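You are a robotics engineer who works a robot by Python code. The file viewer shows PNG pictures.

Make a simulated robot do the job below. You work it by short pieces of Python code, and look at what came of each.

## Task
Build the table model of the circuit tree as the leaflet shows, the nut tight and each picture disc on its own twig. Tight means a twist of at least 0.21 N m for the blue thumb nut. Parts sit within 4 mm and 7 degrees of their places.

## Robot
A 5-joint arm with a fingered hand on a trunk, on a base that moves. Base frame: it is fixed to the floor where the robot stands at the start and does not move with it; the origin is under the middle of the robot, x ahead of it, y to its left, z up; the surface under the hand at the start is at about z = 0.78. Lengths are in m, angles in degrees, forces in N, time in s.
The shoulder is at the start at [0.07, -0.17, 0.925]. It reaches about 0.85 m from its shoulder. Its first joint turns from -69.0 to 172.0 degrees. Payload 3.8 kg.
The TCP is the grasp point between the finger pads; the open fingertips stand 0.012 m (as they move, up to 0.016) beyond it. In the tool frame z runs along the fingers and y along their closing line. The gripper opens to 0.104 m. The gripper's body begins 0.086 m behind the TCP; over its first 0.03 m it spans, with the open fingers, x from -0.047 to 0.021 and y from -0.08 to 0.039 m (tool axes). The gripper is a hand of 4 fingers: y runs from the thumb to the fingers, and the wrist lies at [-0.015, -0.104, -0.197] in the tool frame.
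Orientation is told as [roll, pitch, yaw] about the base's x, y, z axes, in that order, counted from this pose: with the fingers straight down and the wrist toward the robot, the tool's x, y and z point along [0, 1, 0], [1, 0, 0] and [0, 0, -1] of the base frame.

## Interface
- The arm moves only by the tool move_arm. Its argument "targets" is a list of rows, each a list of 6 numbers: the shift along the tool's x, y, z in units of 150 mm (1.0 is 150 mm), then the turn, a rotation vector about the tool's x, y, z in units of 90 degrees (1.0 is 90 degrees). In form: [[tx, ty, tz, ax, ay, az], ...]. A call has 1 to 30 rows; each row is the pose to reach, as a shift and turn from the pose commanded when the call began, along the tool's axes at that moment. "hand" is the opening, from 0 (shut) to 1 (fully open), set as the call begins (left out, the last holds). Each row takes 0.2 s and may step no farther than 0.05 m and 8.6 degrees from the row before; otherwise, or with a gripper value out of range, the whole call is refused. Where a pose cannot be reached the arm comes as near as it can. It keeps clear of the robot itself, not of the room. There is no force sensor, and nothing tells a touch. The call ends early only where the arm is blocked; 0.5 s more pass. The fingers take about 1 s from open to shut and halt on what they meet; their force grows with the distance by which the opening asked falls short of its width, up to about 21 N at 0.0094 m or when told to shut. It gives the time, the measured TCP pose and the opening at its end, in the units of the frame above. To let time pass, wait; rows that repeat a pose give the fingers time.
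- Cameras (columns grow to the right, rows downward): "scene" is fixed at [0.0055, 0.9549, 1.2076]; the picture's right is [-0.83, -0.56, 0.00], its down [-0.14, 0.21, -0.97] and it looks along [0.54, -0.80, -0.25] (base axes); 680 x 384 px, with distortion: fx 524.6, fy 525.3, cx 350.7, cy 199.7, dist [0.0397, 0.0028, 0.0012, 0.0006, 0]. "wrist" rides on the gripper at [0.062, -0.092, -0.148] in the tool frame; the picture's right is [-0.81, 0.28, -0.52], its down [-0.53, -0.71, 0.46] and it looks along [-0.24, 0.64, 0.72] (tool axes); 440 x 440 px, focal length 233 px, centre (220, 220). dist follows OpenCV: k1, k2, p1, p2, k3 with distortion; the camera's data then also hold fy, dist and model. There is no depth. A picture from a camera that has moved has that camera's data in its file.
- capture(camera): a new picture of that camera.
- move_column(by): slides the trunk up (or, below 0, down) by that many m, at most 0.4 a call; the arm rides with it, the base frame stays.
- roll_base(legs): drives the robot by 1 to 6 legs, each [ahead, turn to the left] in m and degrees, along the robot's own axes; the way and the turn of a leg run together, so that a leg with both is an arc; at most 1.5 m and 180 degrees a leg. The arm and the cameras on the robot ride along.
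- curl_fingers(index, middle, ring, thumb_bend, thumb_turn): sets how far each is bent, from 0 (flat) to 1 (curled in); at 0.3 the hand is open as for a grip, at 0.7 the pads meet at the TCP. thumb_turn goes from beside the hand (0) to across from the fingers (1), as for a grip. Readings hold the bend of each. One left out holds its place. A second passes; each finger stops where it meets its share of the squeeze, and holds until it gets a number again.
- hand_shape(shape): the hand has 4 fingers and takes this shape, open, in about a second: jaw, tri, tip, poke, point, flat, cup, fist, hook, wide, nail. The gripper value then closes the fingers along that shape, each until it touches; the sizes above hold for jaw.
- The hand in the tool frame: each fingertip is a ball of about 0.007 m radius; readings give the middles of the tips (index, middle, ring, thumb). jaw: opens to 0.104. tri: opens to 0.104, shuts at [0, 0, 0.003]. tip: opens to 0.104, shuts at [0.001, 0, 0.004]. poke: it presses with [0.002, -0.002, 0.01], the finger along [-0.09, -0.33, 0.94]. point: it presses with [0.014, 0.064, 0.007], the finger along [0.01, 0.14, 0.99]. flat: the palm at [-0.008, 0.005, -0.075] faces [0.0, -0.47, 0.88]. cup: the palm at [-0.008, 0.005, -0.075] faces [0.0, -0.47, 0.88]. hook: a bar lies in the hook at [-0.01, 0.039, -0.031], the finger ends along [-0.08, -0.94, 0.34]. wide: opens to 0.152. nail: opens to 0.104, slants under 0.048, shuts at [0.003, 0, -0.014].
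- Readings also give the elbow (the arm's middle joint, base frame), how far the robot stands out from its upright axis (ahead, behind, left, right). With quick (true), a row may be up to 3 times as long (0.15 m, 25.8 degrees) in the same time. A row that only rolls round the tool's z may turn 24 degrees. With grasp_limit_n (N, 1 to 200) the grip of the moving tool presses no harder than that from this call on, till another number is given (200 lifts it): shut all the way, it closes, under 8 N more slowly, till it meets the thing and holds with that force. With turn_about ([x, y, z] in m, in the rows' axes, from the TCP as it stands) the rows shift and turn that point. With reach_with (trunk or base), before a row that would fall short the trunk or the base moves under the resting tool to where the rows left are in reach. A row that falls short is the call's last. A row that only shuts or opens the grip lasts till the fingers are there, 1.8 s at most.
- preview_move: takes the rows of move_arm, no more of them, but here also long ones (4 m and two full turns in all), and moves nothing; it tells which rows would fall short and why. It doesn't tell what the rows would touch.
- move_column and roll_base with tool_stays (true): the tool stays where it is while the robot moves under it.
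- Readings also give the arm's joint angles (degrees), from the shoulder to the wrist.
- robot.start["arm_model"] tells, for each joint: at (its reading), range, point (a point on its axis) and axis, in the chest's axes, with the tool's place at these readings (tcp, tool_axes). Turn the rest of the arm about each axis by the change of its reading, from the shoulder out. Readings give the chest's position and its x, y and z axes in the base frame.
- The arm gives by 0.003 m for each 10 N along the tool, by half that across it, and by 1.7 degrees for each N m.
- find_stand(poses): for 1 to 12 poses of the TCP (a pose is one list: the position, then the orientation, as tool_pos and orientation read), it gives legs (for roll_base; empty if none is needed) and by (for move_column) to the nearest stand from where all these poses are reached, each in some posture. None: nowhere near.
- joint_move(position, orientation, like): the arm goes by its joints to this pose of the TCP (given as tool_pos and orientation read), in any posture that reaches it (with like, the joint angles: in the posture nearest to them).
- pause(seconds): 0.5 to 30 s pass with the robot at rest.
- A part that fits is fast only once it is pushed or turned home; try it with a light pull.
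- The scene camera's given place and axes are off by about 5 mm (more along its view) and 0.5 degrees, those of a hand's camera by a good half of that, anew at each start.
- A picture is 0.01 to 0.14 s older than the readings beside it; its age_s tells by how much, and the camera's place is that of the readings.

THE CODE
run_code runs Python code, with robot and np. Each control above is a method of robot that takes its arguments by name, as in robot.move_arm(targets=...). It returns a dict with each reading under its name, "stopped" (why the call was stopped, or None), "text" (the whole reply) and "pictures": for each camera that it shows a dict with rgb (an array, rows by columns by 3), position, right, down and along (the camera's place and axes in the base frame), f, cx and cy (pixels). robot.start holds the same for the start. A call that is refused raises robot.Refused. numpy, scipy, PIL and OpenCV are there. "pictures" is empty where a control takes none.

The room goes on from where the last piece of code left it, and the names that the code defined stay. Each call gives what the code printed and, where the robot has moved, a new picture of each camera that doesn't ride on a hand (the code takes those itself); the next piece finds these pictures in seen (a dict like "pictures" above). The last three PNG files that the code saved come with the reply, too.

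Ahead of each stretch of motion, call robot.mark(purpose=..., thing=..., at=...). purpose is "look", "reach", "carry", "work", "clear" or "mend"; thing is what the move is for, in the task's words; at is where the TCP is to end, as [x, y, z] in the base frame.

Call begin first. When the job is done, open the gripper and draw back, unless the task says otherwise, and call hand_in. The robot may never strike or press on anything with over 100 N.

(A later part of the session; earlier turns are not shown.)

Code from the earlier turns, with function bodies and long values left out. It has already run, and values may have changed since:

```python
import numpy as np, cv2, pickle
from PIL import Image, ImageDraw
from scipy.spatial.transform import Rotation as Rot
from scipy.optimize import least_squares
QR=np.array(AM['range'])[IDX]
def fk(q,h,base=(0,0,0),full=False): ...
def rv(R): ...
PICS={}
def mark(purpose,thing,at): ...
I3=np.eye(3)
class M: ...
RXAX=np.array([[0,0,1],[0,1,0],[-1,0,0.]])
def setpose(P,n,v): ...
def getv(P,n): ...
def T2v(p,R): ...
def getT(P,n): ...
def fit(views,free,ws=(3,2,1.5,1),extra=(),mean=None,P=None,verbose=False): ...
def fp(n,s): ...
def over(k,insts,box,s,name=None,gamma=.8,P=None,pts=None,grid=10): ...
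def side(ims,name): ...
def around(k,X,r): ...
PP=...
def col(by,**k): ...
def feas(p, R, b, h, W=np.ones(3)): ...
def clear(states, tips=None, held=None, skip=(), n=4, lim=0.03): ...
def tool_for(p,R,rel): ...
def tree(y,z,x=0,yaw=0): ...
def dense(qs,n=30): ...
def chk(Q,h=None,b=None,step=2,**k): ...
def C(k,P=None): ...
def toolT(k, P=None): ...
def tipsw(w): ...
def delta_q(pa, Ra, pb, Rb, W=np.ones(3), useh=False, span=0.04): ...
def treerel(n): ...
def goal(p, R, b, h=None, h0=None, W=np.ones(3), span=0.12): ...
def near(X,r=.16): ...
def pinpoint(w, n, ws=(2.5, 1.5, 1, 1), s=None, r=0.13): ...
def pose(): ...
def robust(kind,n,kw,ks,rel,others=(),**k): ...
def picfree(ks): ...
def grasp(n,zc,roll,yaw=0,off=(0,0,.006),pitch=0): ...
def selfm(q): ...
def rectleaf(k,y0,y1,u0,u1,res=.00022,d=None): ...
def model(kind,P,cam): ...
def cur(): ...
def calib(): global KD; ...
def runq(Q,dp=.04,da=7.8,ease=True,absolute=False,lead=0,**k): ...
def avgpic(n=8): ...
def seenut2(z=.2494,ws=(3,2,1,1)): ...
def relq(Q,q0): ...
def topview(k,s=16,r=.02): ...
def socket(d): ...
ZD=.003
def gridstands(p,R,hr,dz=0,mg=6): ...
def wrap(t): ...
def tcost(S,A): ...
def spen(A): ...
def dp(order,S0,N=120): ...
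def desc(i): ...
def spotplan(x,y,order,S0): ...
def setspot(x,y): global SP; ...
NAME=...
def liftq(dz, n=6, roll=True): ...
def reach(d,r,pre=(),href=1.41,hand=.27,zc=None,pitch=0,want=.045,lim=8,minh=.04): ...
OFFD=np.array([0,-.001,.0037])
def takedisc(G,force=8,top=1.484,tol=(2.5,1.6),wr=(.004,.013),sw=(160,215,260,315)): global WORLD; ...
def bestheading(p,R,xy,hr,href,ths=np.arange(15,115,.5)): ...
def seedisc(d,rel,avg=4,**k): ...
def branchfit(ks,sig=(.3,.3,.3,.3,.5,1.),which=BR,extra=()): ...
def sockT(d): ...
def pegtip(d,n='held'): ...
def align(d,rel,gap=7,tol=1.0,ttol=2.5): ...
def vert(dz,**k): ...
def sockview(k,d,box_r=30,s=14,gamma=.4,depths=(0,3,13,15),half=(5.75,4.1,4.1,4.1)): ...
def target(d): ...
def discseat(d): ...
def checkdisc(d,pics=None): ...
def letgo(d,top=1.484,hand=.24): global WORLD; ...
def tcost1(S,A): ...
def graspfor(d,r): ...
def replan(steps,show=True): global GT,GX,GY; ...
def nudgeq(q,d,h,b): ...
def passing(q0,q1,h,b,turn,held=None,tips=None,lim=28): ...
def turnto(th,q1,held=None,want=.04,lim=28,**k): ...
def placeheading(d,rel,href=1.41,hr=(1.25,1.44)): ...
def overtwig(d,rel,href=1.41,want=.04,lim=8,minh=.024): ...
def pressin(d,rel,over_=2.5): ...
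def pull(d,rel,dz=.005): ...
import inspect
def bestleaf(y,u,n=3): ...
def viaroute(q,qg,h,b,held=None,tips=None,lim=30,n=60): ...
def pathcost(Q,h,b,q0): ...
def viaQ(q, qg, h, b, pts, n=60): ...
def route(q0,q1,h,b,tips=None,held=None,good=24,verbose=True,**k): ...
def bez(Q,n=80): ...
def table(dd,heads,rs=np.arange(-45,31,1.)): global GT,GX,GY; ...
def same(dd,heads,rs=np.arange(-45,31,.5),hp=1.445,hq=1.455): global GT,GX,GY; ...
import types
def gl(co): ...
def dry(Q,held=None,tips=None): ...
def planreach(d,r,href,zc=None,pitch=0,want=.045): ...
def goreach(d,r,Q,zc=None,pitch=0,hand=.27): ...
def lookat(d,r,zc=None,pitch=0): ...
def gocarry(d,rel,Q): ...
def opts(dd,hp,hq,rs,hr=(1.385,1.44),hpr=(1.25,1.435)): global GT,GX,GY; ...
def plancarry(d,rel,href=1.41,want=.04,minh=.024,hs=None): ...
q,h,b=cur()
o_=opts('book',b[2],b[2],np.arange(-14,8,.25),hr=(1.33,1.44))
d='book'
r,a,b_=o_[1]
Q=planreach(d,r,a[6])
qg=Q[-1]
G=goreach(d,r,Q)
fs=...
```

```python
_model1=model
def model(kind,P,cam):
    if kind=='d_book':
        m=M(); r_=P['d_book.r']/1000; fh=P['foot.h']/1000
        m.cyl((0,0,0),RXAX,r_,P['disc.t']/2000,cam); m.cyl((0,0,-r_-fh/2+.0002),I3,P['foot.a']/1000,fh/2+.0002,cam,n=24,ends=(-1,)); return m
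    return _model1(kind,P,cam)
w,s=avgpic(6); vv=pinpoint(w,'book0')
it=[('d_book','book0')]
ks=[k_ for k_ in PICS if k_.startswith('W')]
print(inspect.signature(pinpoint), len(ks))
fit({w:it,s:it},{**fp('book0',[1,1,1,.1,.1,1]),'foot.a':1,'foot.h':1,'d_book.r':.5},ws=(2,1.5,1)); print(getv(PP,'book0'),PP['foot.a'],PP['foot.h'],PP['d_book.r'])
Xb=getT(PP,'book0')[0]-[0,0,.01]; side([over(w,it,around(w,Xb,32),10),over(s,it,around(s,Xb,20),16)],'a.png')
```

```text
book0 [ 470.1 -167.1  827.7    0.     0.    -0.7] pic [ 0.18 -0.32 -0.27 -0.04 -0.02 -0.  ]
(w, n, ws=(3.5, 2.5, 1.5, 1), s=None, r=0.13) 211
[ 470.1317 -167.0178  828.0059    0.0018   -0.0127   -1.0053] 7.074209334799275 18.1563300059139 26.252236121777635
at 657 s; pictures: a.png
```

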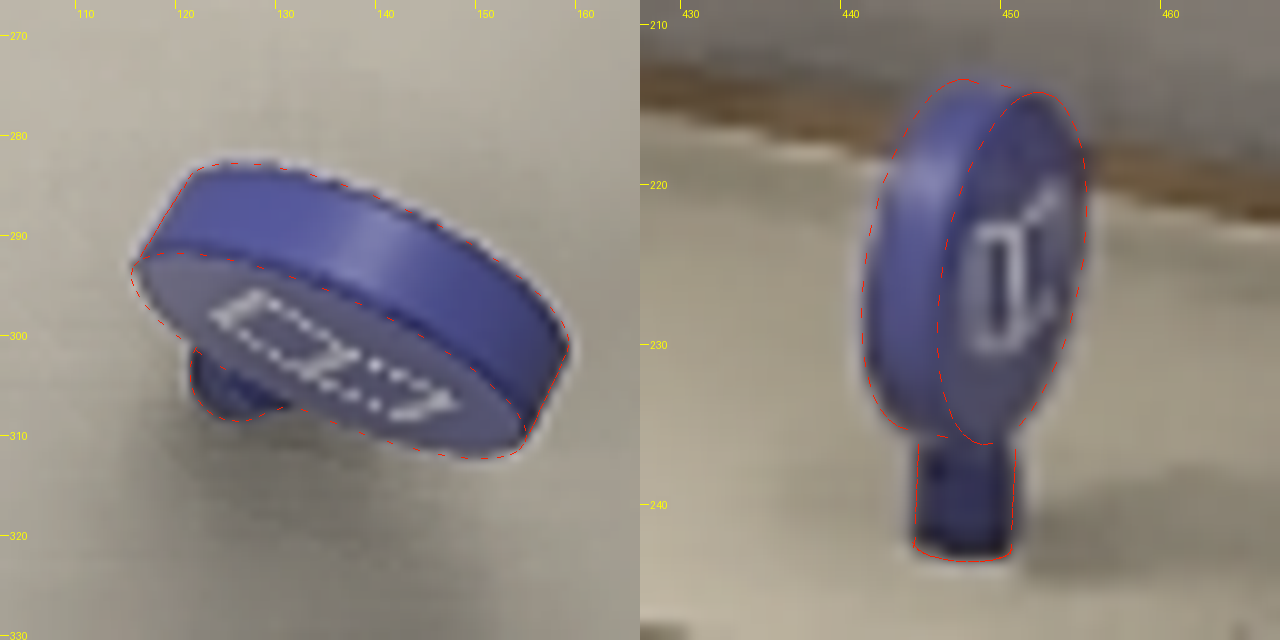

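```python
relD=takedisc(G,force=10,tol=(2.8,1.8))
```

```text
off along x 2.1, along closing 0.5, down 159.8 [ 0.  -0.3 -0. ]
 []
col t 659.0 p [0.4699, -0.1673, 0.8334] o [-5.9, 0.2, -1.1] w 0.0264 q [-54.8  67.6  44.   11.3 108.1] h 1.3239 base [-0.1852, 0.2595, 51.8] stop None
book0 [ 470.2 -167.7  828.     0.    -0.    -2. ] pic [-0.13 -0.14 -0.49 -0.02 -0.03 -0.06]
left [0.5 1.1 0.8]
arm t 661.0 p [0.4706, -0.1682, 0.8344] o [-6.0, 0.1, -1.1] w 0.0075 q [-54.6  67.5  43.9  11.3 107.9] h 1.3242 base [-0.1852, 0.2595, 51.8] stop None
   tips [[0.0085, 0.0092, 0.004], [-0.0094, 0.01, 0.0039], [0.0004, -0.0129, 0.0038]]
col t 663.4 p [0.4702, -0.1684, 0.994] o [-5.6, 0.6, -0.9] w 0.0074 q [-55.2  67.8  44.   11.9 108.7] h 1.483 base [-0.1852, 0.2595, 51.8] stop None
   tips 0.0074 [[0.0085, 0.0092, 0.004], [-0.0094, 0.01, 0.0039], [0.0004, -0.0129, 0.0038]]
held [ 467.9 -167.7  988.4   -0.1    0.4    0.2] score 0.67 tries 1 sd [0.3, 0.2, 0.4, 0.4, 0.3, 0.7] change in hand [ 0.2 -1.6  0.1] [-0.4  0.2  2.3]
at 663 s; pictures: scene, b.png, a.png
```

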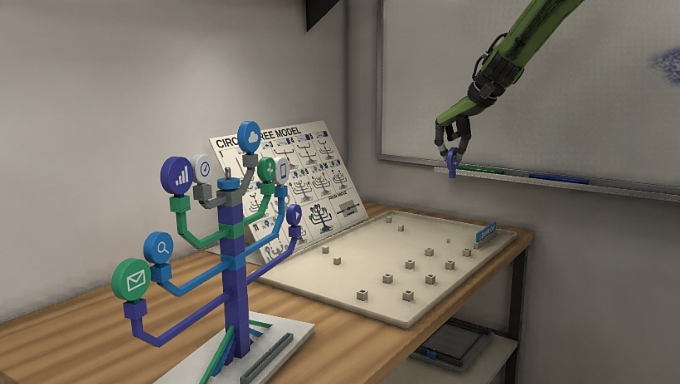

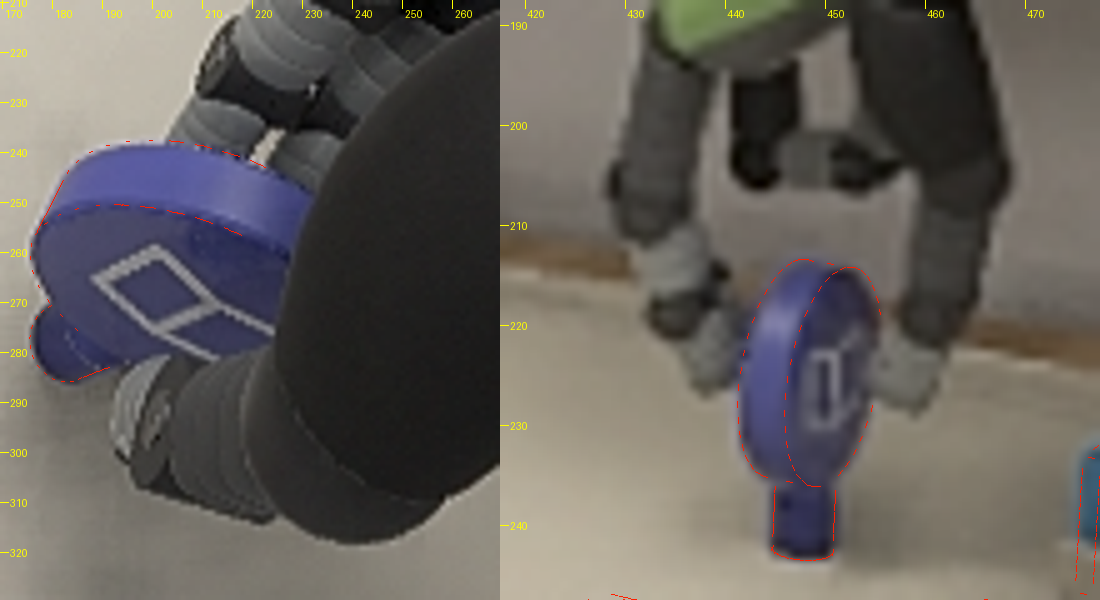

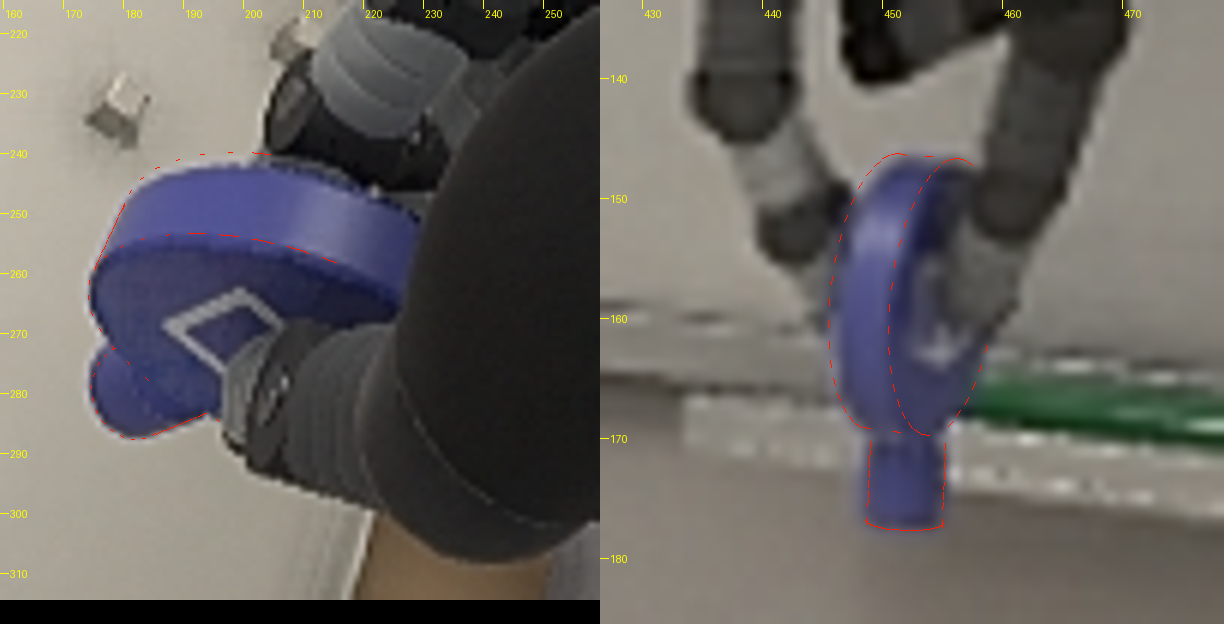

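```python
w,s=avgpic(8); vv=near(pose()[0],.3); it=[('d_book','held')]; ims=[]; cand_=[]
for pit in (0,-2.,-4.):
    pt,Rt=toolT(w); Rh=Rot.from_rotvec([0,np.radians(pit),0]).as_matrix()@Rt@relD[1]; tip=pt+Rt@relD[0]-(Rt@relD[1])[:,2]*.04; ph=tip+Rh[:,2]*.04
    rl=robust('d_book','held',w,s,(Rt.T@(ph-pt),Rt.T@Rh),vv,tries=3,sig=(2,2,2,3,3,3),spread=(.5,.5,.5,1,1,2),good=.9); cand_.append(rl)
    ims.append(over(w,it,around(w,getT(PP,'held')[0]-[0,0,.01],34),7))
side(ims,'a.png')
```

```text
held [ 467.9 -167.7  988.4   -0.1    0.4    0.4] score 0.67 tries 3 sd [0.3, 0.2, 0.4, 0.4, 0.3, 0.7] change in hand [0. 0. 0.] [-0.   0.   0.2]
held [ 466.9 -167.6  988.3   -0.2   -1.     0.6] score 0.61 tries 3 sd [0.3, 0.2, 0.4, 0.5, 0.4, 0.9] change in hand [-0.   0.4 -0.2] [-0.1  0.6  0.5]
held [ 466.9 -167.5  988.3   -0.2   -1.1    0.5] score 0.61 tries 3 sd [0.3, 0.2, 0.4, 0.5, 0.4, 1.0] change in hand [-0.   1.8 -0.3] [-0.1  2.5  0.3]
at 663 s; pictures: a.png
```

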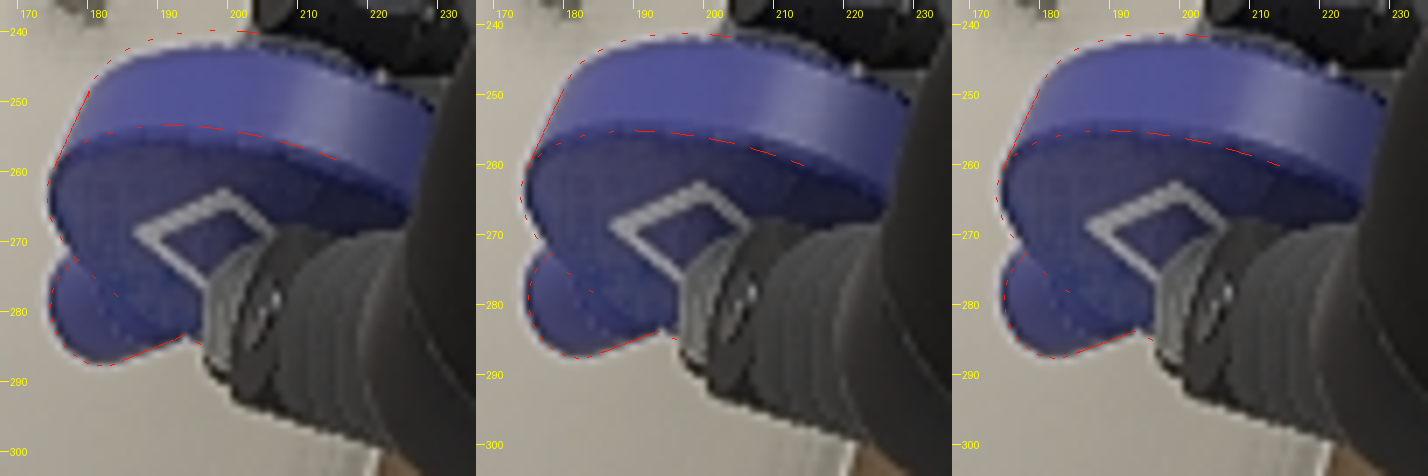

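```python
PP['book.t']=11.4; PP['book.c']=.5
def model(kind,P,cam):
    if kind=='d_book':
        m=M(); r_=P['d_book.r']/1000; fh=P['foot.h']/1000
        m.cyl((0,0,0),RXAX,r_,P['book.t']/2000,cam,sil=False); m.cyl((0,0,0),RXAX,r_+P['book.c']/1000,P['book.t']/2000-.001,cam,ends=(),occ=False)
        m.cyl((0,0,-r_-fh/2+.0002),I3,P['foot.a']/1000,fh/2+.0002,cam,n=24,ends=(-1,)); return m
    return _model1(kind,P,cam)
ks=[k_ for k_ in PICS if k_.startswith('W')][-6:]; print([(k_,toolT(k_)[0].round(3).tolist(),C(k_)['st'].get('width')) for k_ in ks])
```

```text
[('W208', [0.534, 0.415, 1.173], 0.0247), ('W209', [0.471, -0.169, 0.994], 0.0264), ('W210', [0.471, -0.169, 0.994], 0.0264), ('W211', [0.471, -0.168, 0.834], 0.0264), ('W212', [0.47, -0.169, 0.994], 0.0074), ('W213', [0.47, -0.169, 0.994], 0.0074)]
at 663 s; pictures: none, as the robot has not moved
```

```python
PP['d_book.r']=25.8; i0=[('d_book','book0')]
fit({'W210':i0,'W211':i0,w:it,s:it},{**fp('book0',[1,1,.7,.05,.05,1]),**fp('held',[1.5,1.5,1.5,2,2,2]),'foot.a':.5,'foot.h':1,'d_book.r':.7,'book.t':.7,'book.c':.5},ws=(2,1.5,1,1))
print(getv(PP,'book0'),getv(PP,'held'),[round(float(PP[k_]),2) for k_ in('foot.a','foot.h','d_book.r','book.t','book.c')])
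side([over('W211',i0,around('W211',getT(PP,'book0')[0]-[0,0,.01],34),7),over(w,it,around(w,getT(PP,'held')[0]-[0,0,.01],34),7),over(s,it,around(s,getT(PP,'held')[0]-[0,0,.01],20),12)],'a.png')
pt,Rt=toolT(w); ph,Rh=getT(PP,'held'); relD=(Rt.T@(ph-pt),Rt.T@Rh); print(relD[0]*1000)
```

```text
[ 470.0928 -167.3532  828.2761   -0.0016   -0.0135   -1.5771] [ 467.1507 -167.6486  987.7699    0.5689   -0.9842    0.4001] [7.48, 17.47, 25.91, 11.5, 0.38]
[ 1.4179 -2.8608  6.1615]
at 663 s; pictures: a.png
```

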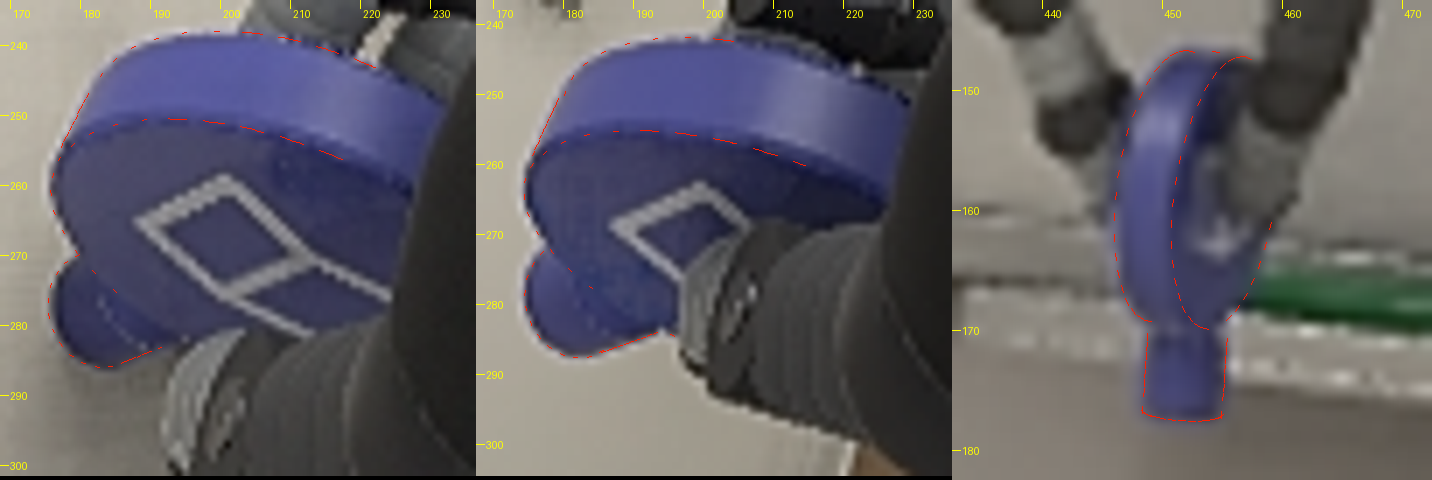

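```python
def discseat(d):
    if d=='book': return 0,.2591+(PP['foot.h']+PP['d_book.r'])/1000
    y,z=socket(d); return y,z+PP['d_'+d+'.r']/1000+.003
calib(); q,h,b=cur(); tg=target('book'); pp_,Rp_=tool_for(*tg,relD)
for hs in (1.36,1.38,1.40,1.42,1.44):
  for W_ in ((1,1,1.),(1,1,.1)):
    qg,_,m,er=goal(pp_,Rp_,b,h=hs,W=np.array(W_)); print(hs,W_,qg.round(1),round(m),round(er,2),np.degrees(rv(fk(qg,hs,b)[1]@Rp_.T)).round(2))
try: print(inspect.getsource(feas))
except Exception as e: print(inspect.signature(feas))
```

```text
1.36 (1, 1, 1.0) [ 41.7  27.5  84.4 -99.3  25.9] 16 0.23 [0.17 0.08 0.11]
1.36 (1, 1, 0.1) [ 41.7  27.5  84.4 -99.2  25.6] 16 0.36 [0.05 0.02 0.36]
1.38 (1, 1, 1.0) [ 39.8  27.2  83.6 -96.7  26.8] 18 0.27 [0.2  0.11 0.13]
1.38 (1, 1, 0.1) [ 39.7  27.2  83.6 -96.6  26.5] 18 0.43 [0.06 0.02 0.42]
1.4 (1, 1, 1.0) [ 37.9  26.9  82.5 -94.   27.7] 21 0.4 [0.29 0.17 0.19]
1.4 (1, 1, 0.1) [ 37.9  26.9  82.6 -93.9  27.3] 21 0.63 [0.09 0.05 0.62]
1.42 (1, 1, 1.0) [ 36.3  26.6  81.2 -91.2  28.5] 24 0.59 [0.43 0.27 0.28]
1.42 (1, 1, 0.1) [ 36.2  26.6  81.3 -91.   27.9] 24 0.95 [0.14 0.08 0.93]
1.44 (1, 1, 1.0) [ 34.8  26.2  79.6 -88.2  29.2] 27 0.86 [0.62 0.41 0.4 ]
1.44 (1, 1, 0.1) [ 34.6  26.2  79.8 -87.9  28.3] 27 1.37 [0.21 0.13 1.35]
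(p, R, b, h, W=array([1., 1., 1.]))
at 663 s; pictures: none, as the robot has not moved
```

```python
hs=1.42; WB=np.array([1,1,.1]); held=('d_book',)+relD
qg,_,m,er=goal(pp_,Rp_,b,h=hs,W=WB)
for _ in range(2): qg,_,m,er=goal(tg[0]-fk(qg,hs,b)[1]@relD[0],Rp_,b,h=hs,W=WB)
Q=route(q,qg,h,b,held=held,want=.04,keepR=.5,ramp=(.2,.2)); dry(Q,held=held)
print('down',clear([(qg,x_,b) for x_ in np.linspace(h,hs,6)],lim=.04))
```

```text
[('held-cloudT', 28.3, '59/60'), ('held-clockT', 42.9, '59/60'), ('wrist-shelf', 46.2, '55/60'), ('thumb-phoneT', 46.7, '39/60')] margin [13.0, 50.0, 43.0, 24.0, 65.0] jump 4.4
   [-53.  68.  45.  11. 107.] [ 0.48  -0.153  0.992]
   [-42.  66.  51.   2.  98.] [ 0.525 -0.073  0.98 ]
   [-32.  63.  58. -12.  89.] [ 0.555 -0.003  0.978]
   [-22.  59.  64. -25.  79.] [0.577 0.068 0.986]
   [-11.  55.  69. -36.  70.] [0.597 0.147 1.008]
   [  2.  50.  72. -44.  61.] [0.617 0.235 1.046]
   [ 15.  44.  74. -51.  53.] [0.631 0.325 1.097]
   [ 27.  37.  75. -61.  44.] [0.624 0.407 1.147]
   [ 35.  30.  79. -79.  33.] [0.572 0.462 1.17 ]
   [ 36.  27.  81. -91.  28.] [0.526 0.471 1.166]
down [('ring-cloudT', 15.4, '5/5'), ('middle-cloudT', 18.5, '5/5'), ('thumb-stand', 23.6, '5/5'), ('index-stand', 24.3, '5/5')]
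at 663 s; pictures: none, as the robot has not moved
```

```python
p0,p1=fk(q,h,b)[0],fk(qg,h,b)[0]; res=[(pathcost(Q,h,b,q),28.3,'behind',Q)]
for x0 in (.44,.46,.48):
  for z1 in (1.13,1.16,1.19):
    pts=[((y_-p0[1])/(p1[1]-p0[1]),P_) for y_,P_ in ((.12,(.49,.12,1.03+(z1-1.13)*.5)),(.37,(x0,.37,z1)))]
    Qb=bez(viaQ(q,qg,h,b,pts)); A_=np.array(Qb)
    if np.minimum(A_-QR[:,0],QR[:,1]-A_).min()<5 or selfm(A_).min()<2: continue
    cl=chk(Qb,held=held,lim=.06,step=2); res.append((pathcost(Qb,h,b,q),cl[0][1],(x0,z1),Qb))
for t_ in res: print(round(t_[0],2),t_[1:3])
Qn=min(res[1:],key=lambda t:t[0]+max(0,26-t[1])*.05)[3]; dry(Qn,held=held)
```

```text
1.48 (28.3, 'behind')
1.66 (11.9, (0.44, 1.13))
1.73 (13.6, (0.44, 1.16))
1.81 (15.5, (0.44, 1.19))
1.63 (6.1, (0.46, 1.13))
1.69 (7.7, (0.46, 1.16))
1.76 (9.4, (0.46, 1.19))
1.61 (-0.6, (0.48, 1.13))
1.67 (1.7, (0.48, 1.16))
1.73 (3.2, (0.48, 1.19))
[('held-cloudT', 13.0, '77/81'), ('middle-cloudT', 33.7, '76/81'), ('index-cloudT', 35.7, '74/81'), ('held-grayT', 41.7, '76/81')] margin [6.0, 50.0, 25.0, 12.0, 63.0] jump 2.8
   [-55.  68.  44.  12. 109.] [ 0.471 -0.167  0.994]
   [-60.  82.  65.  -8.  96.] [ 0.533 -0.042  1.019]
   [-57.  86.  85. -31.  85.] [0.523 0.056 1.028]
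   [-49.  82. 102. -54.  73.] [0.497 0.122 1.058]
   [-35.  73. 113. -75.  62.] [0.472 0.168 1.099]
   [-18.  60. 119. -91.  52.] [0.452 0.214 1.129]
   [  -0.   47.  116. -101.   43.] [0.449 0.282 1.144]
   [  19.   35.  104. -102.   35.] [0.472 0.376 1.157]
   [ 36.  27.  81. -91.  28.] [0.526 0.471 1.166]
   [ 36.  27.  81. -91.  28.] [0.526 0.471 1.166]
at 663 s; pictures: none, as the robot has not moved
```

```python
relD=gocarry(d,relD,Q)
```

```text
[('held-cloudT', 28.3, '59/60'), ('held-clockT', 42.9, '59/60'), ('wrist-shelf', 46.2, '55/60'), ('thumb-phoneT', 46.7, '39/60')]
arm t 668.8 p [0.5257, 0.4704, 1.1659] o [-6.0, 1.6, 10.9] w 0.0064 q [ 36.2  26.6  80.5 -90.2  27.8] h 1.4869 base [-0.1852, 0.2595, 51.8] stop None
held [ 523.9  470.7 1158.9    0.2   -0.2   12.3] score 0.69 tries 1 sd [0.2, 0.1, 0.2, 0.4, 0.3, 0.6] change in hand [-0.1 -0.1  0.3] [ 0.1 -0.3  0.2]
   peg tip from the mouth [ 2.8  0.3 46.4] tilt [ 0.2 -0.2  0.9]
at 669 s; pictures: scene, a.png
```

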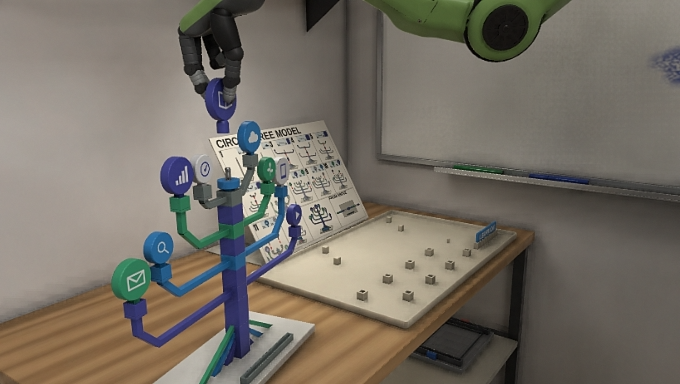

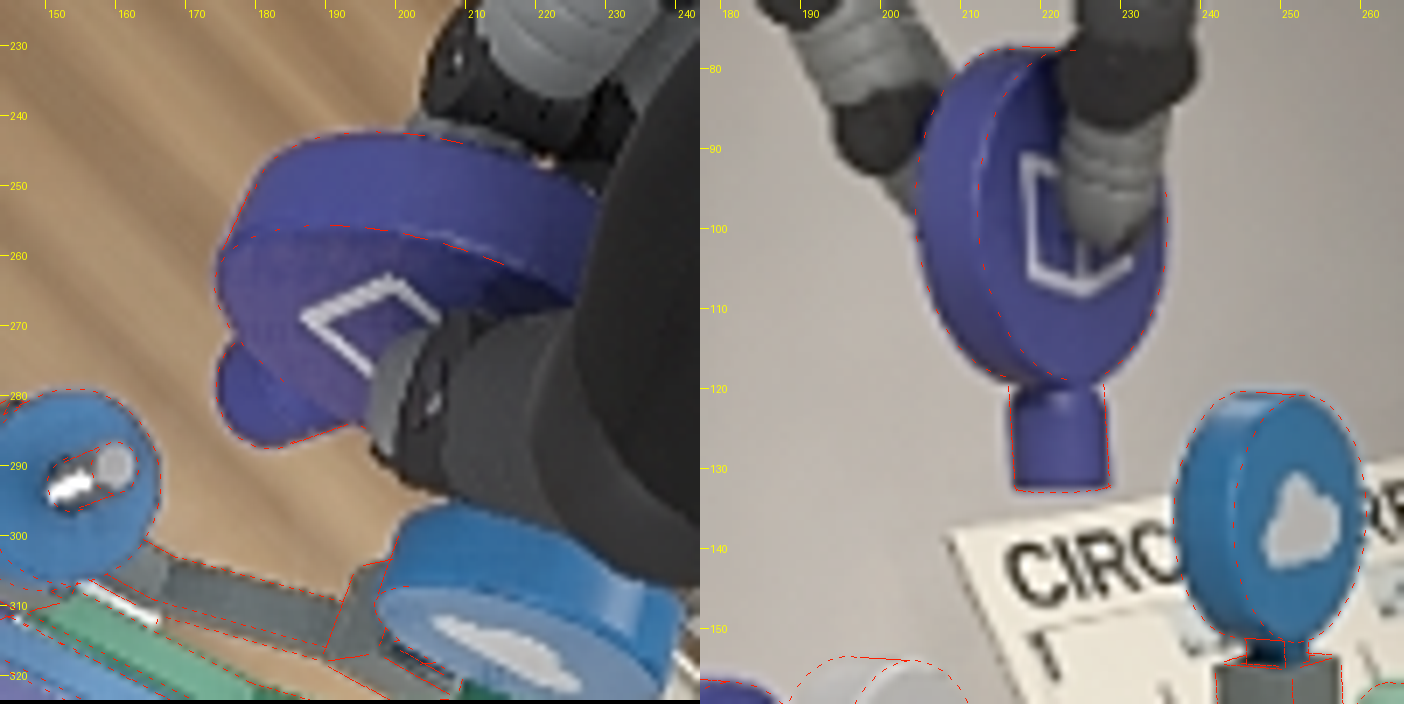

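```python
_model2=model
PP['st.r']=3.7; PP['st.h']=16.2
def model(kind,P,cam):
    if kind=='stud':
        m=M(); m.cyl((0,0,-P['st.h']/2000),I3,P['st.r']/1000,P['st.h']/2000,cam,n=24,ends=(1,)); return m
    if kind=='foot':
        m=M(); r_=P['d_book.r']/1000; fh=P['foot.h']/1000-.003; m.cyl((0,0,-r_-.003-fh/2),I3,P['foot.a']/1000,fh/2,cam,n=32,ends=(-1,)); return m
    return _model2(kind,P,cam)
def gaugebook(rel,n=10,show=True,stud=True):
    w,s=avgpic(n); vv=near(pose()[0],.25); pf=picfree([w]); fit({w:vv},pf,ws=(3,2,1),mean={a:0 for a in pf})
    rel=robust('d_book','held',w,s,rel,vv,tries=1,sig=(1.5,1.5,1.5,1,1,1.5),spread=(1,1,1,2,2,2),good=.5); hb=('d_book','held',1)
    setpose(PP,'studT',T2v(*tree(0,.2753))); setpose(PP,'nutG',getv(PP,'nutT')); it=[('nut','nutG'),hb,('stud','studT',1)]+[o+(1,) for o in vv if o[1] not in('nutT','stand')]
    fit({w:it,s:it},fp('nutG',[1,1,1,.01,.01,.01]),ws=(2,1,1)); dn=getv(PP,'nutG')[:3]-getv(PP,'nutT')[:3]
    it2=[('stud','studT'),hb,('nut','nutG',1)]+[o+(1,) for o in vv if o[1] not in('nutT','stand')]; s0=getv(PP,'studT')[:3].copy()
    fit({w:it2,s:it2},fp('studT',[1,1,1,.01,.01,.01]),ws=(1.5,1,1)); ds=getv(PP,'studT')[:3]-s0
    A=tree(0,0)[1]; t=pegtip('book'); print('foot from model axis',t.round(2),'| nut seen at',(A.T@dn).round(2),'stud at',(A.T@ds).round(2),'| foot-nut',(t-A.T@dn).round(2),'foot-stud',(t-A.T@ds).round(2),'tilt',treerel('held')[3:].round(2))
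    if show:
        al=[('d_book','held'),('stud','studT'),('nut','nutG')]; Xc=(tree(0,.268)[0]+getT(PP,'held')[0]-[0,0,.04])/2
        side([over(w,al,around(w,Xc,30),12),over(s,al,around(s,Xc,24),15)],'a.png')
    return rel,t,A.T@dn,A.T@ds,(w,s)
relD,t_,dn_,ds_,_=gaugebook(relD)
```

```text
held [ 523.9  470.7 1158.9    0.2   -0.2   12.3] score 0.69 tries 1 sd [0.2, 0.1, 0.2, 0.4, 0.3, 0.6] change in hand [ 0. -0. -0.] [ 0. -0. -0.]
foot from model axis [ 2.76  0.27 46.37] | nut seen at [-0.   -0.01  0.07] stud at [-0.52  0.34 -0.21] | foot-nut [ 2.76  0.28 46.3 ] foot-stud [ 3.27 -0.07 46.58] tilt [ 0.21 -0.19  0.91]
at 669 s; pictures: a.png
```

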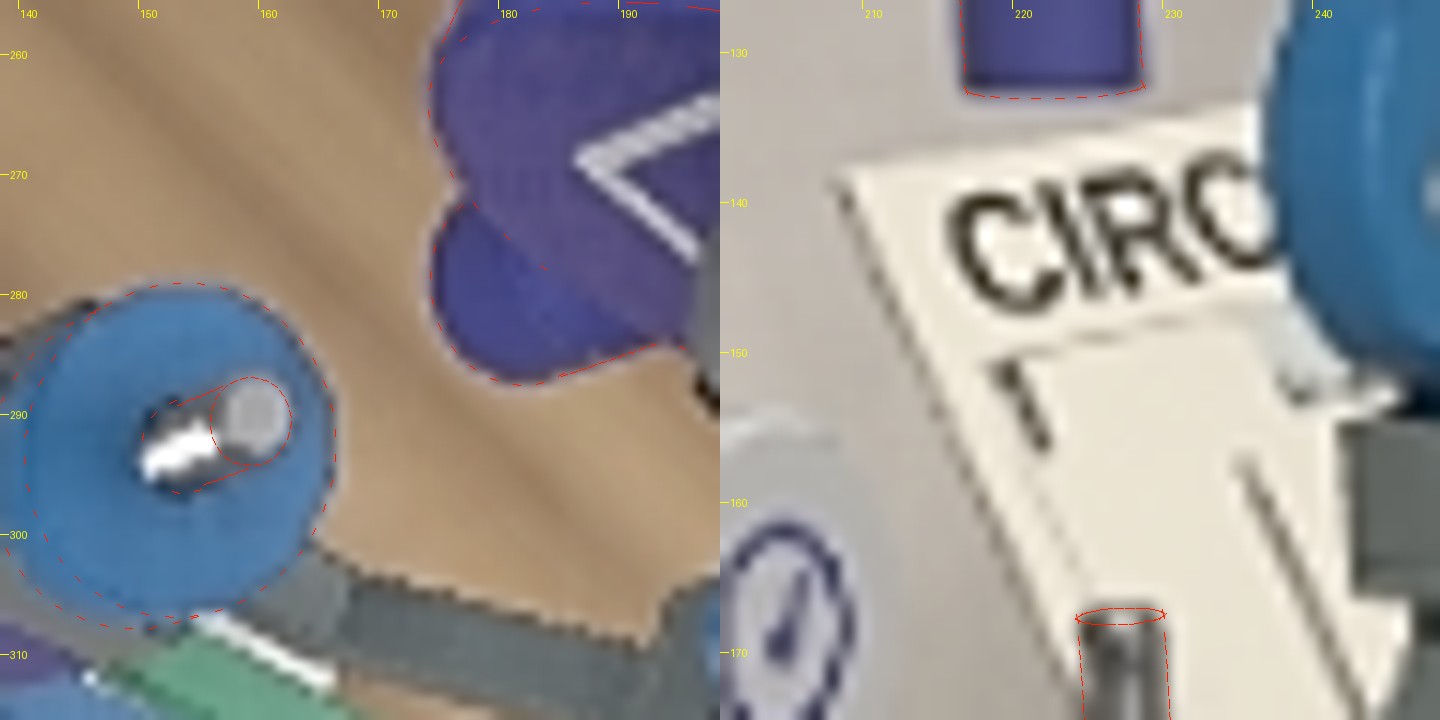

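```python
def centrebook(zt,dxy=(0,0),upright=False):
    c,A=tree(0,.2753); pa,Ra=getT(PP,'held'); L=(PP['d_book.r']+PP['foot.h'])/1000; tip=pa-Ra[:,2]*L; Rb=Ra
    if upright: Rb=Rot.from_rotvec(np.cross(Ra[:,2],A[:,2])).as_matrix()@Ra
    q1,h,m,er=delta_q(tip,Ra,c+A@np.r_[dxy,zt]/1000,Rb,W=WB); print('   left',np.round(er,2)); runq(dense([cur()[0],q1],10),dp=.012,da=4,ease=False)
mark('carry',NAME['book'],pp_)
col(-(t_[2]-9)/1000); relD,t_,dn_,ds_,_=gaugebook(relD,show=False)
centrebook(4.5); relD,t_,dn_,ds_,_=gaugebook(relD)
```

```text
col t 669.9 p [0.5257, 0.4702, 1.1287] o [-6.0, 1.5, 10.9] w 0.0064 q [ 36.4  26.7  80.8 -90.6  27.7] h 1.446 base [-0.1852, 0.2595, 51.8] stop None
held [ 524.   470.4 1122.     0.1   -0.2   12.5] score 0.70 tries 1 sd [0.2, 0.1, 0.2, 0.4, 0.3, 0.7] change in hand [-0.   0.3  0.3] [-0.1  0.1  0.3]
foot from model axis [ 2.79 -0.17  9.48] | nut seen at [0.06 0.04 0.09] stud at [ 0.33 -0.8   0.15] | foot-nut [ 2.72 -0.22  9.39] foot-stud [2.45 0.62 9.33] tilt [ 0.11 -0.18  1.18]
   left [0.01 0.01 0.08]
arm t 670.5 p [0.5239, 0.47, 1.1216] o [-6.0, 1.6, 10.9] w 0.0064 q [ 35.6  26.6  81.  -90.1  28.1] h 1.446 base [-0.1852, 0.2595, 51.8] stop None
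held [ 521.1  469.8 1116.2    0.4   -0.3   12.7] score 0.65 tries 1 sd [0.2, 0.1, 0.2, 0.4, 0.3, 0.8] change in hand [ 0.2 -0.4 -1. ] [ 0.3 -0.3  0.2]
foot from model axis [-0.07  0.06  3.69] | nut seen at [-0.06  0.17  0.11] stud at [-0.15 -0.19  0.18] | foot-nut [-0.   -0.11  3.58] foot-stud [0.08 0.25 3.51] tilt [ 0.38 -0.35  1.37]
at 670 s; pictures: scene, a.png
```

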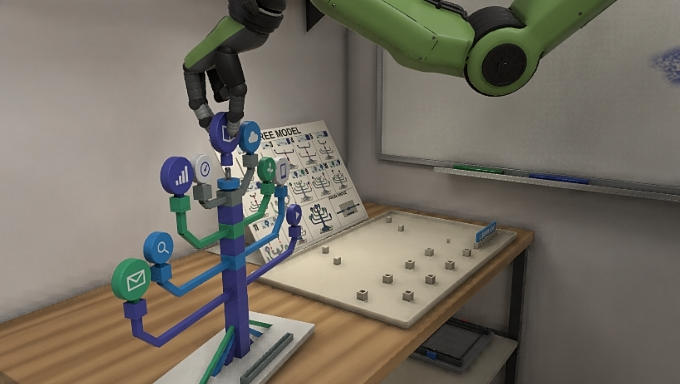

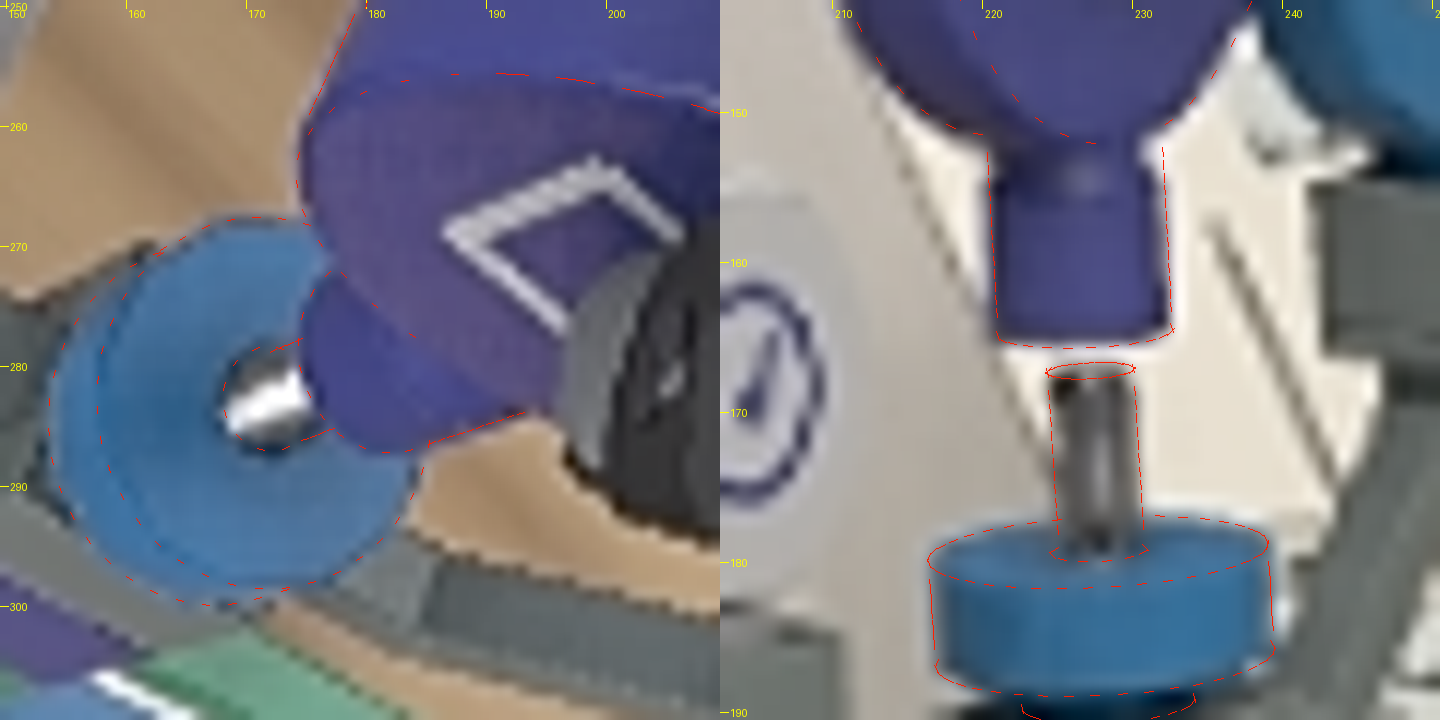

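```python
mark('work',NAME['book'],pp_); z0_=pose()[0][2]; col(-.0105); relD,t_,dn_,ds_,_=gaugebook(relD)
```

```text
col t 671.2 p [0.5247, 0.4697, 1.1121] o [-6.0, 1.6, 10.9] w 0.0066 q [ 35.7  26.5  81.1 -90.3  28. ] h 1.4357 base [-0.1852, 0.2595, 51.8] stop None
held [ 521.2  470.4 1105.8    0.5    0.1   12.8] score 0.68 tries 1 sd [0.2, 0.1, 0.2, 0.4, 0.3, 0.7] change in hand [-0.1  0.2  0.7] [0.1 0.5 0. ]
foot from model axis [-0.22  0.67 -6.69] | nut seen at [ 0.04  0.01 -0.13] stud at [-0.05 -0.04  0.  ] | foot-nut [-0.26  0.66 -6.55] foot-stud [-0.18  0.7  -6.69] tilt [0.51 0.11 1.42]
at 672 s; pictures: scene, a.png
```

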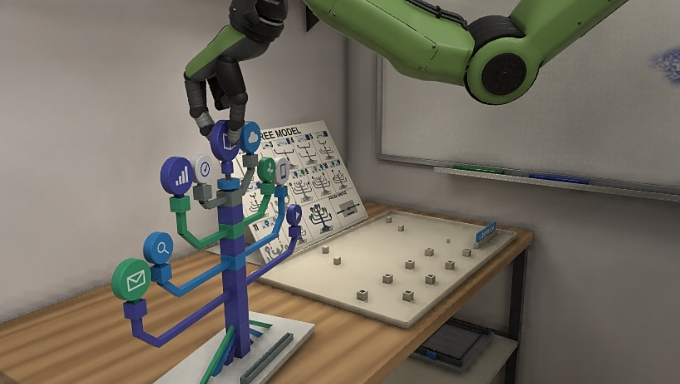

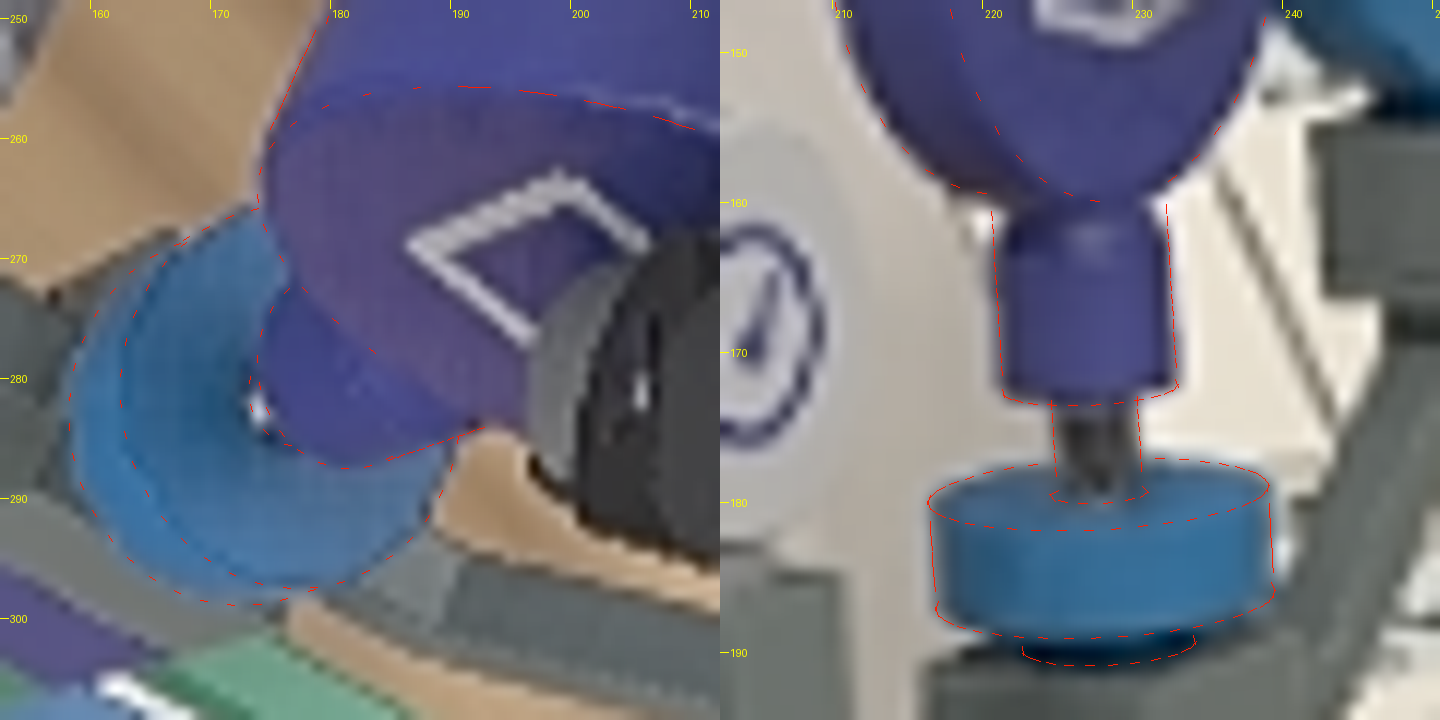

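```python
col(-.0115); relD,t_,dn_,ds_,_=gaugebook(relD)
```

```text
col t 672.7 p [0.5245, 0.4695, 1.1058] o [-5.9, 1.2, 10.9] w 0.007 q [ 35.9  26.6  81.4 -90.4  28. ] h 1.4238 base [-0.1852, 0.2595, 51.8] stop None
held [ 520.6  470.8 1100.8   -0.3    0.1   12.7] score 0.63 tries 1 sd [0.2, 0.1, 0.3, 0.5, 0.3, 0.7] change in hand [-0.1 -0.2 -1.2] [-0.9  0.4 -0.1]
foot from model axis [ -0.64   0.58 -11.73] | nut seen at [-0.01 -0.02  0.02] stud at [0. 0. 0.] | foot-nut [ -0.63   0.6  -11.75] foot-stud [ -0.64   0.58 -11.73] tilt [-0.31  0.05  1.35]
at 673 s; pictures: scene, a.png
```

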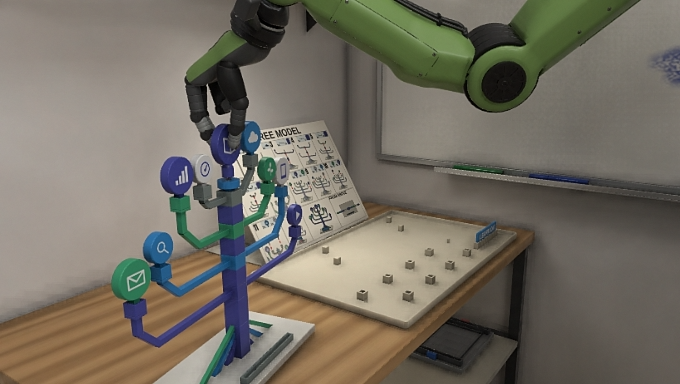

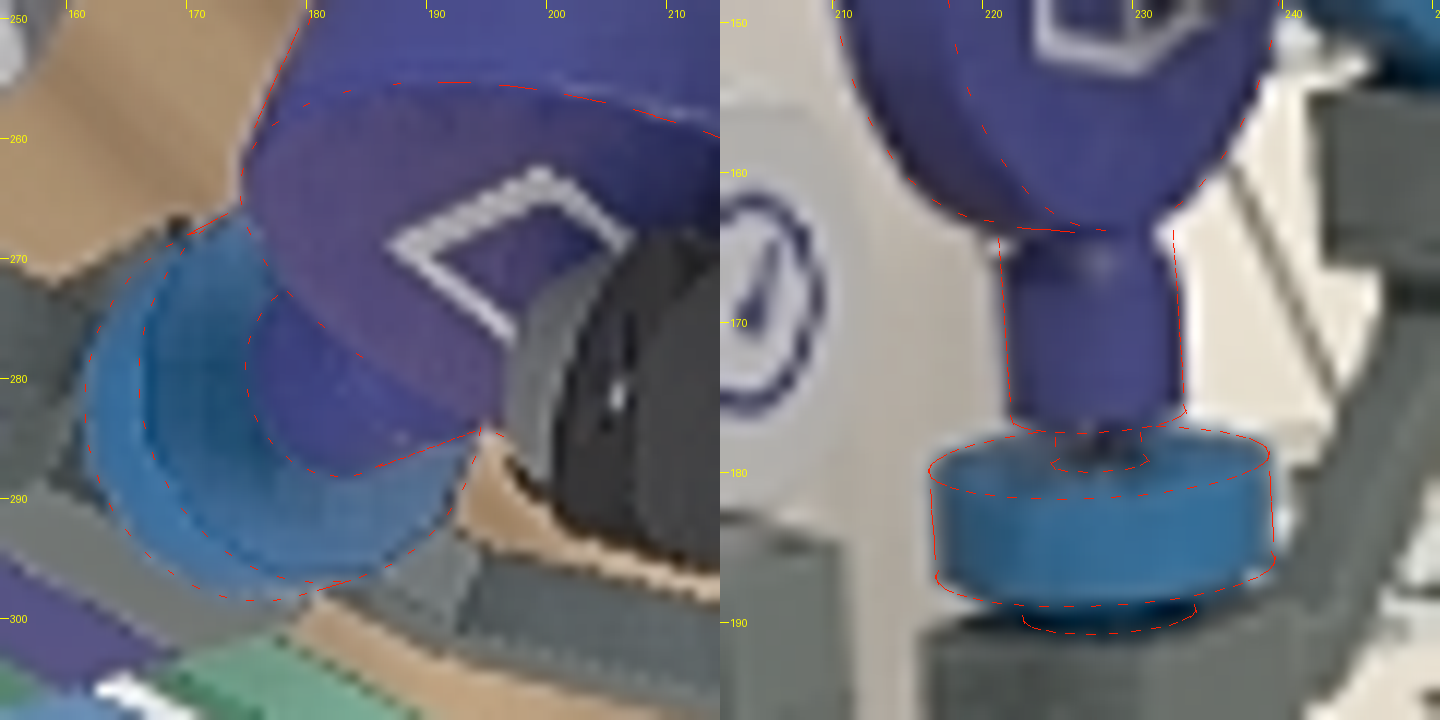

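```python
from scipy.optimize import minimize
outs=[]
for k_ in ('W2','W55','W37'):
    im=rectleaf(k_,-.06+.06,-.06-.04,-.095+.01,-.095-.06,res=.0001); outs.append(np.array(im)[:700,:1000])
Image.fromarray(np.vstack(outs[:2])).save('b.png')
print({dd:(np.array(discseat(dd))*1000).round(1).tolist() for dd in ['mail','search','chart','clock','cloud','person','phone','play']})
print({dd:treerel(dd+'T')[:3].round(1).tolist() for dd in ['mail','search','chart','clock','cloud','person','phone','play']},treerel('held')[:3].round(1))
```

```text
{'mail': [180.7, 188.8], 'search': [139.1, 210.4], 'chart': [97.0, 284.1], 'clock': [55.2, 283.9], 'cloud': [-54.9, 308.7], 'person': [-97.4, 254.7], 'phone': [-139.0, 243.9], 'play': [-181.3, 159.7]}
{'mail': [-0.8, 180.8, 189.3], 'search': [-1.3, 139.0, 210.6], 'chart': [0.1, 97.1, 284.4], 'clock': [0.1, 55.2, 284.6], 'cloud': [-0.7, -55.0, 309.6], 'person': [-0.6, -97.7, 255.0], 'phone': [0.6, -139.2, 244.3], 'play': [1.2, -181.0, 160.4]} [ -0.6   0.8 307. ]
at 673 s; pictures: b.png
```

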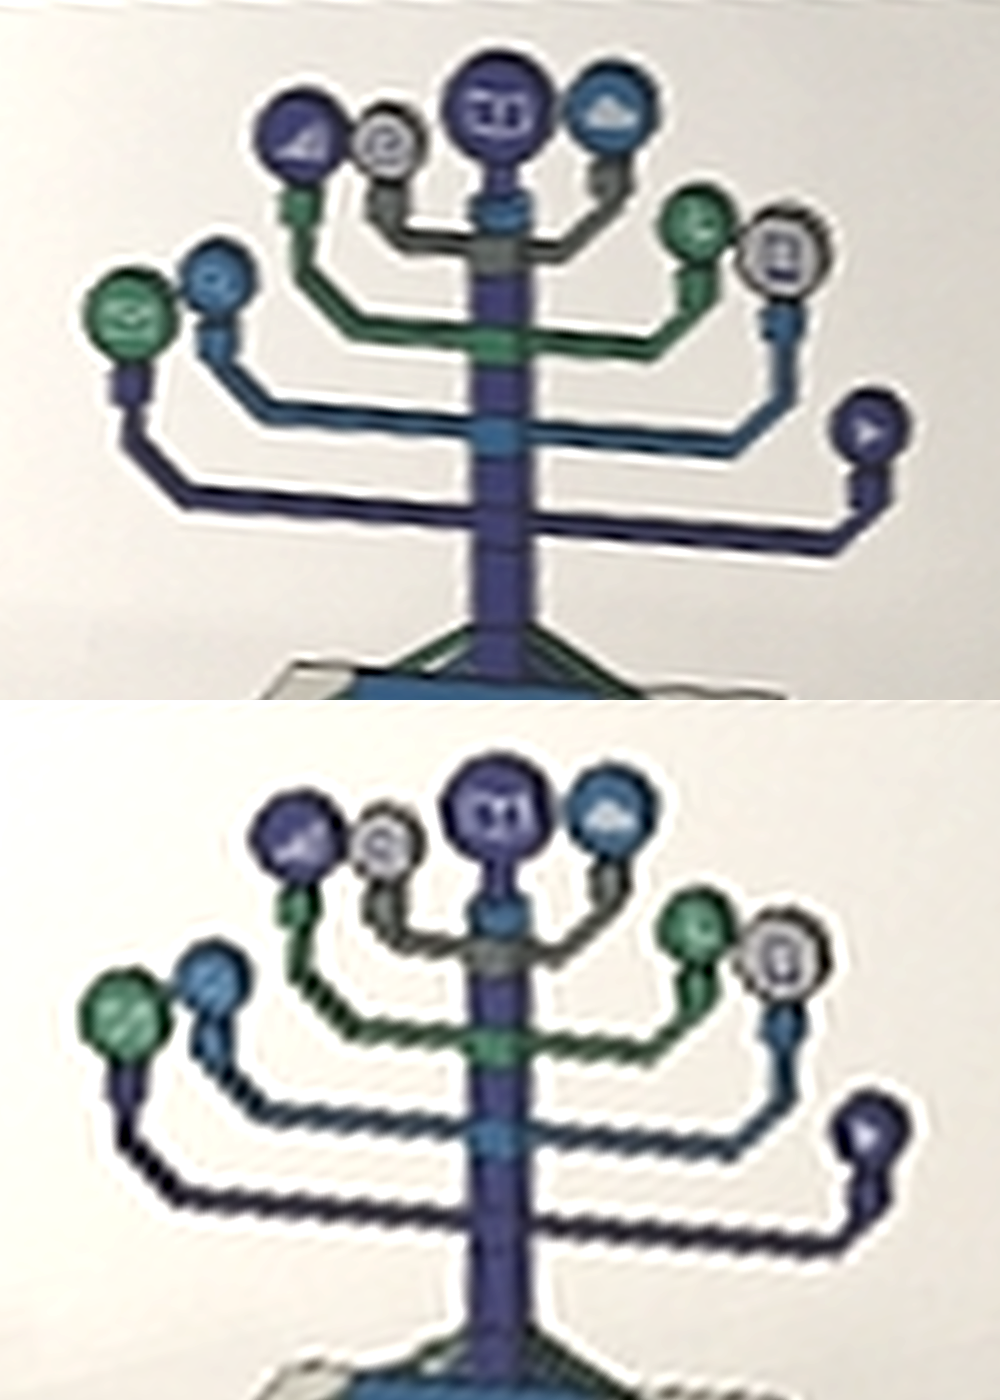

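```python
from scipy.ndimage import map_coordinates
C0={'mail':(131,313,48),'search':(218,275,39),'chart':(301,135,48),'clock':(386,141,39),'book':(498,106,57),'cloud':(610,106,48),'person':(697,222,39),'phone':(785,251,47),'play':(870,425,39)}
SK={'mail':[(-40,10)],'search':[(140,200)],'chart':[(-20,30)],'clock':[(150,210)],'book':[(-25,25)],'cloud':[(155,205)],'person':[(-10,50)],'phone':[(170,230)],'play':[]}
for im_,k_ in zip(outs,('W2','W55','W37')):
    g_=im_.astype(float).mean(2); cs={}
    for dd,(cx_,cy_,rr_) in C0.items():
        c_=np.array([cx_,cy_,rr_],float)
        for itn in range(4):
            pts=[]
            for an in range(-180,180,6):
                if 50<an<130 or any(lo<=an<=hi or lo<=an+360<=hi for lo,hi in SK[dd]): continue
                u_=np.array([np.cos(np.radians(an)),np.sin(np.radians(an))]); rs_=np.arange(c_[2]-10,c_[2]+12,.5); pr=map_coordinates(g_,[c_[1]+rs_*u_[1],c_[0]+rs_*u_[0]],order=1); gr=np.convolve(np.gradient(pr),np.ones(9)/9,'same'); pts.append(c_[:2]+u_*rs_[gr.argmax()])
            pts=np.array(pts); c_=least_squares(lambda x:np.hypot(*(pts-x[:2]).T)-x[2],c_,loss='soft_l1').x
        cs[dd]=c_
    ds=[dd for dd in C0 if dd!='book']; YZ=np.array([[1,*np.array(discseat(dd))*1000] for dd in ds]); UV=np.array([cs[dd][:2] for dd in ds]); Af=np.linalg.lstsq(YZ,UV,rcond=None)[0]
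    yz=np.linalg.solve(Af[1:].T,cs['book'][:2]-Af[0]); print(k_,'book at',yz.round(1),'resid mm',((YZ@Af-UV)[:,1]/2).round(1))
```

```text
W2 book at [  0.5 305. ] resid mm [-0.1  0.1  0.1 -0.2  0.3  0.  -0.5  0.3]
W55 book at [ -0.1 304.7] resid mm [-0.2  0.1  0.   0.1  0.5 -0.5 -0.5  0.4]
W37 book at [  0.  304.7] resid mm [ 0.1  0.  -0.  -0.3  0.1 -0.1  0.3 -0.1]
at 673 s; pictures: none, as the robot has not moved
```

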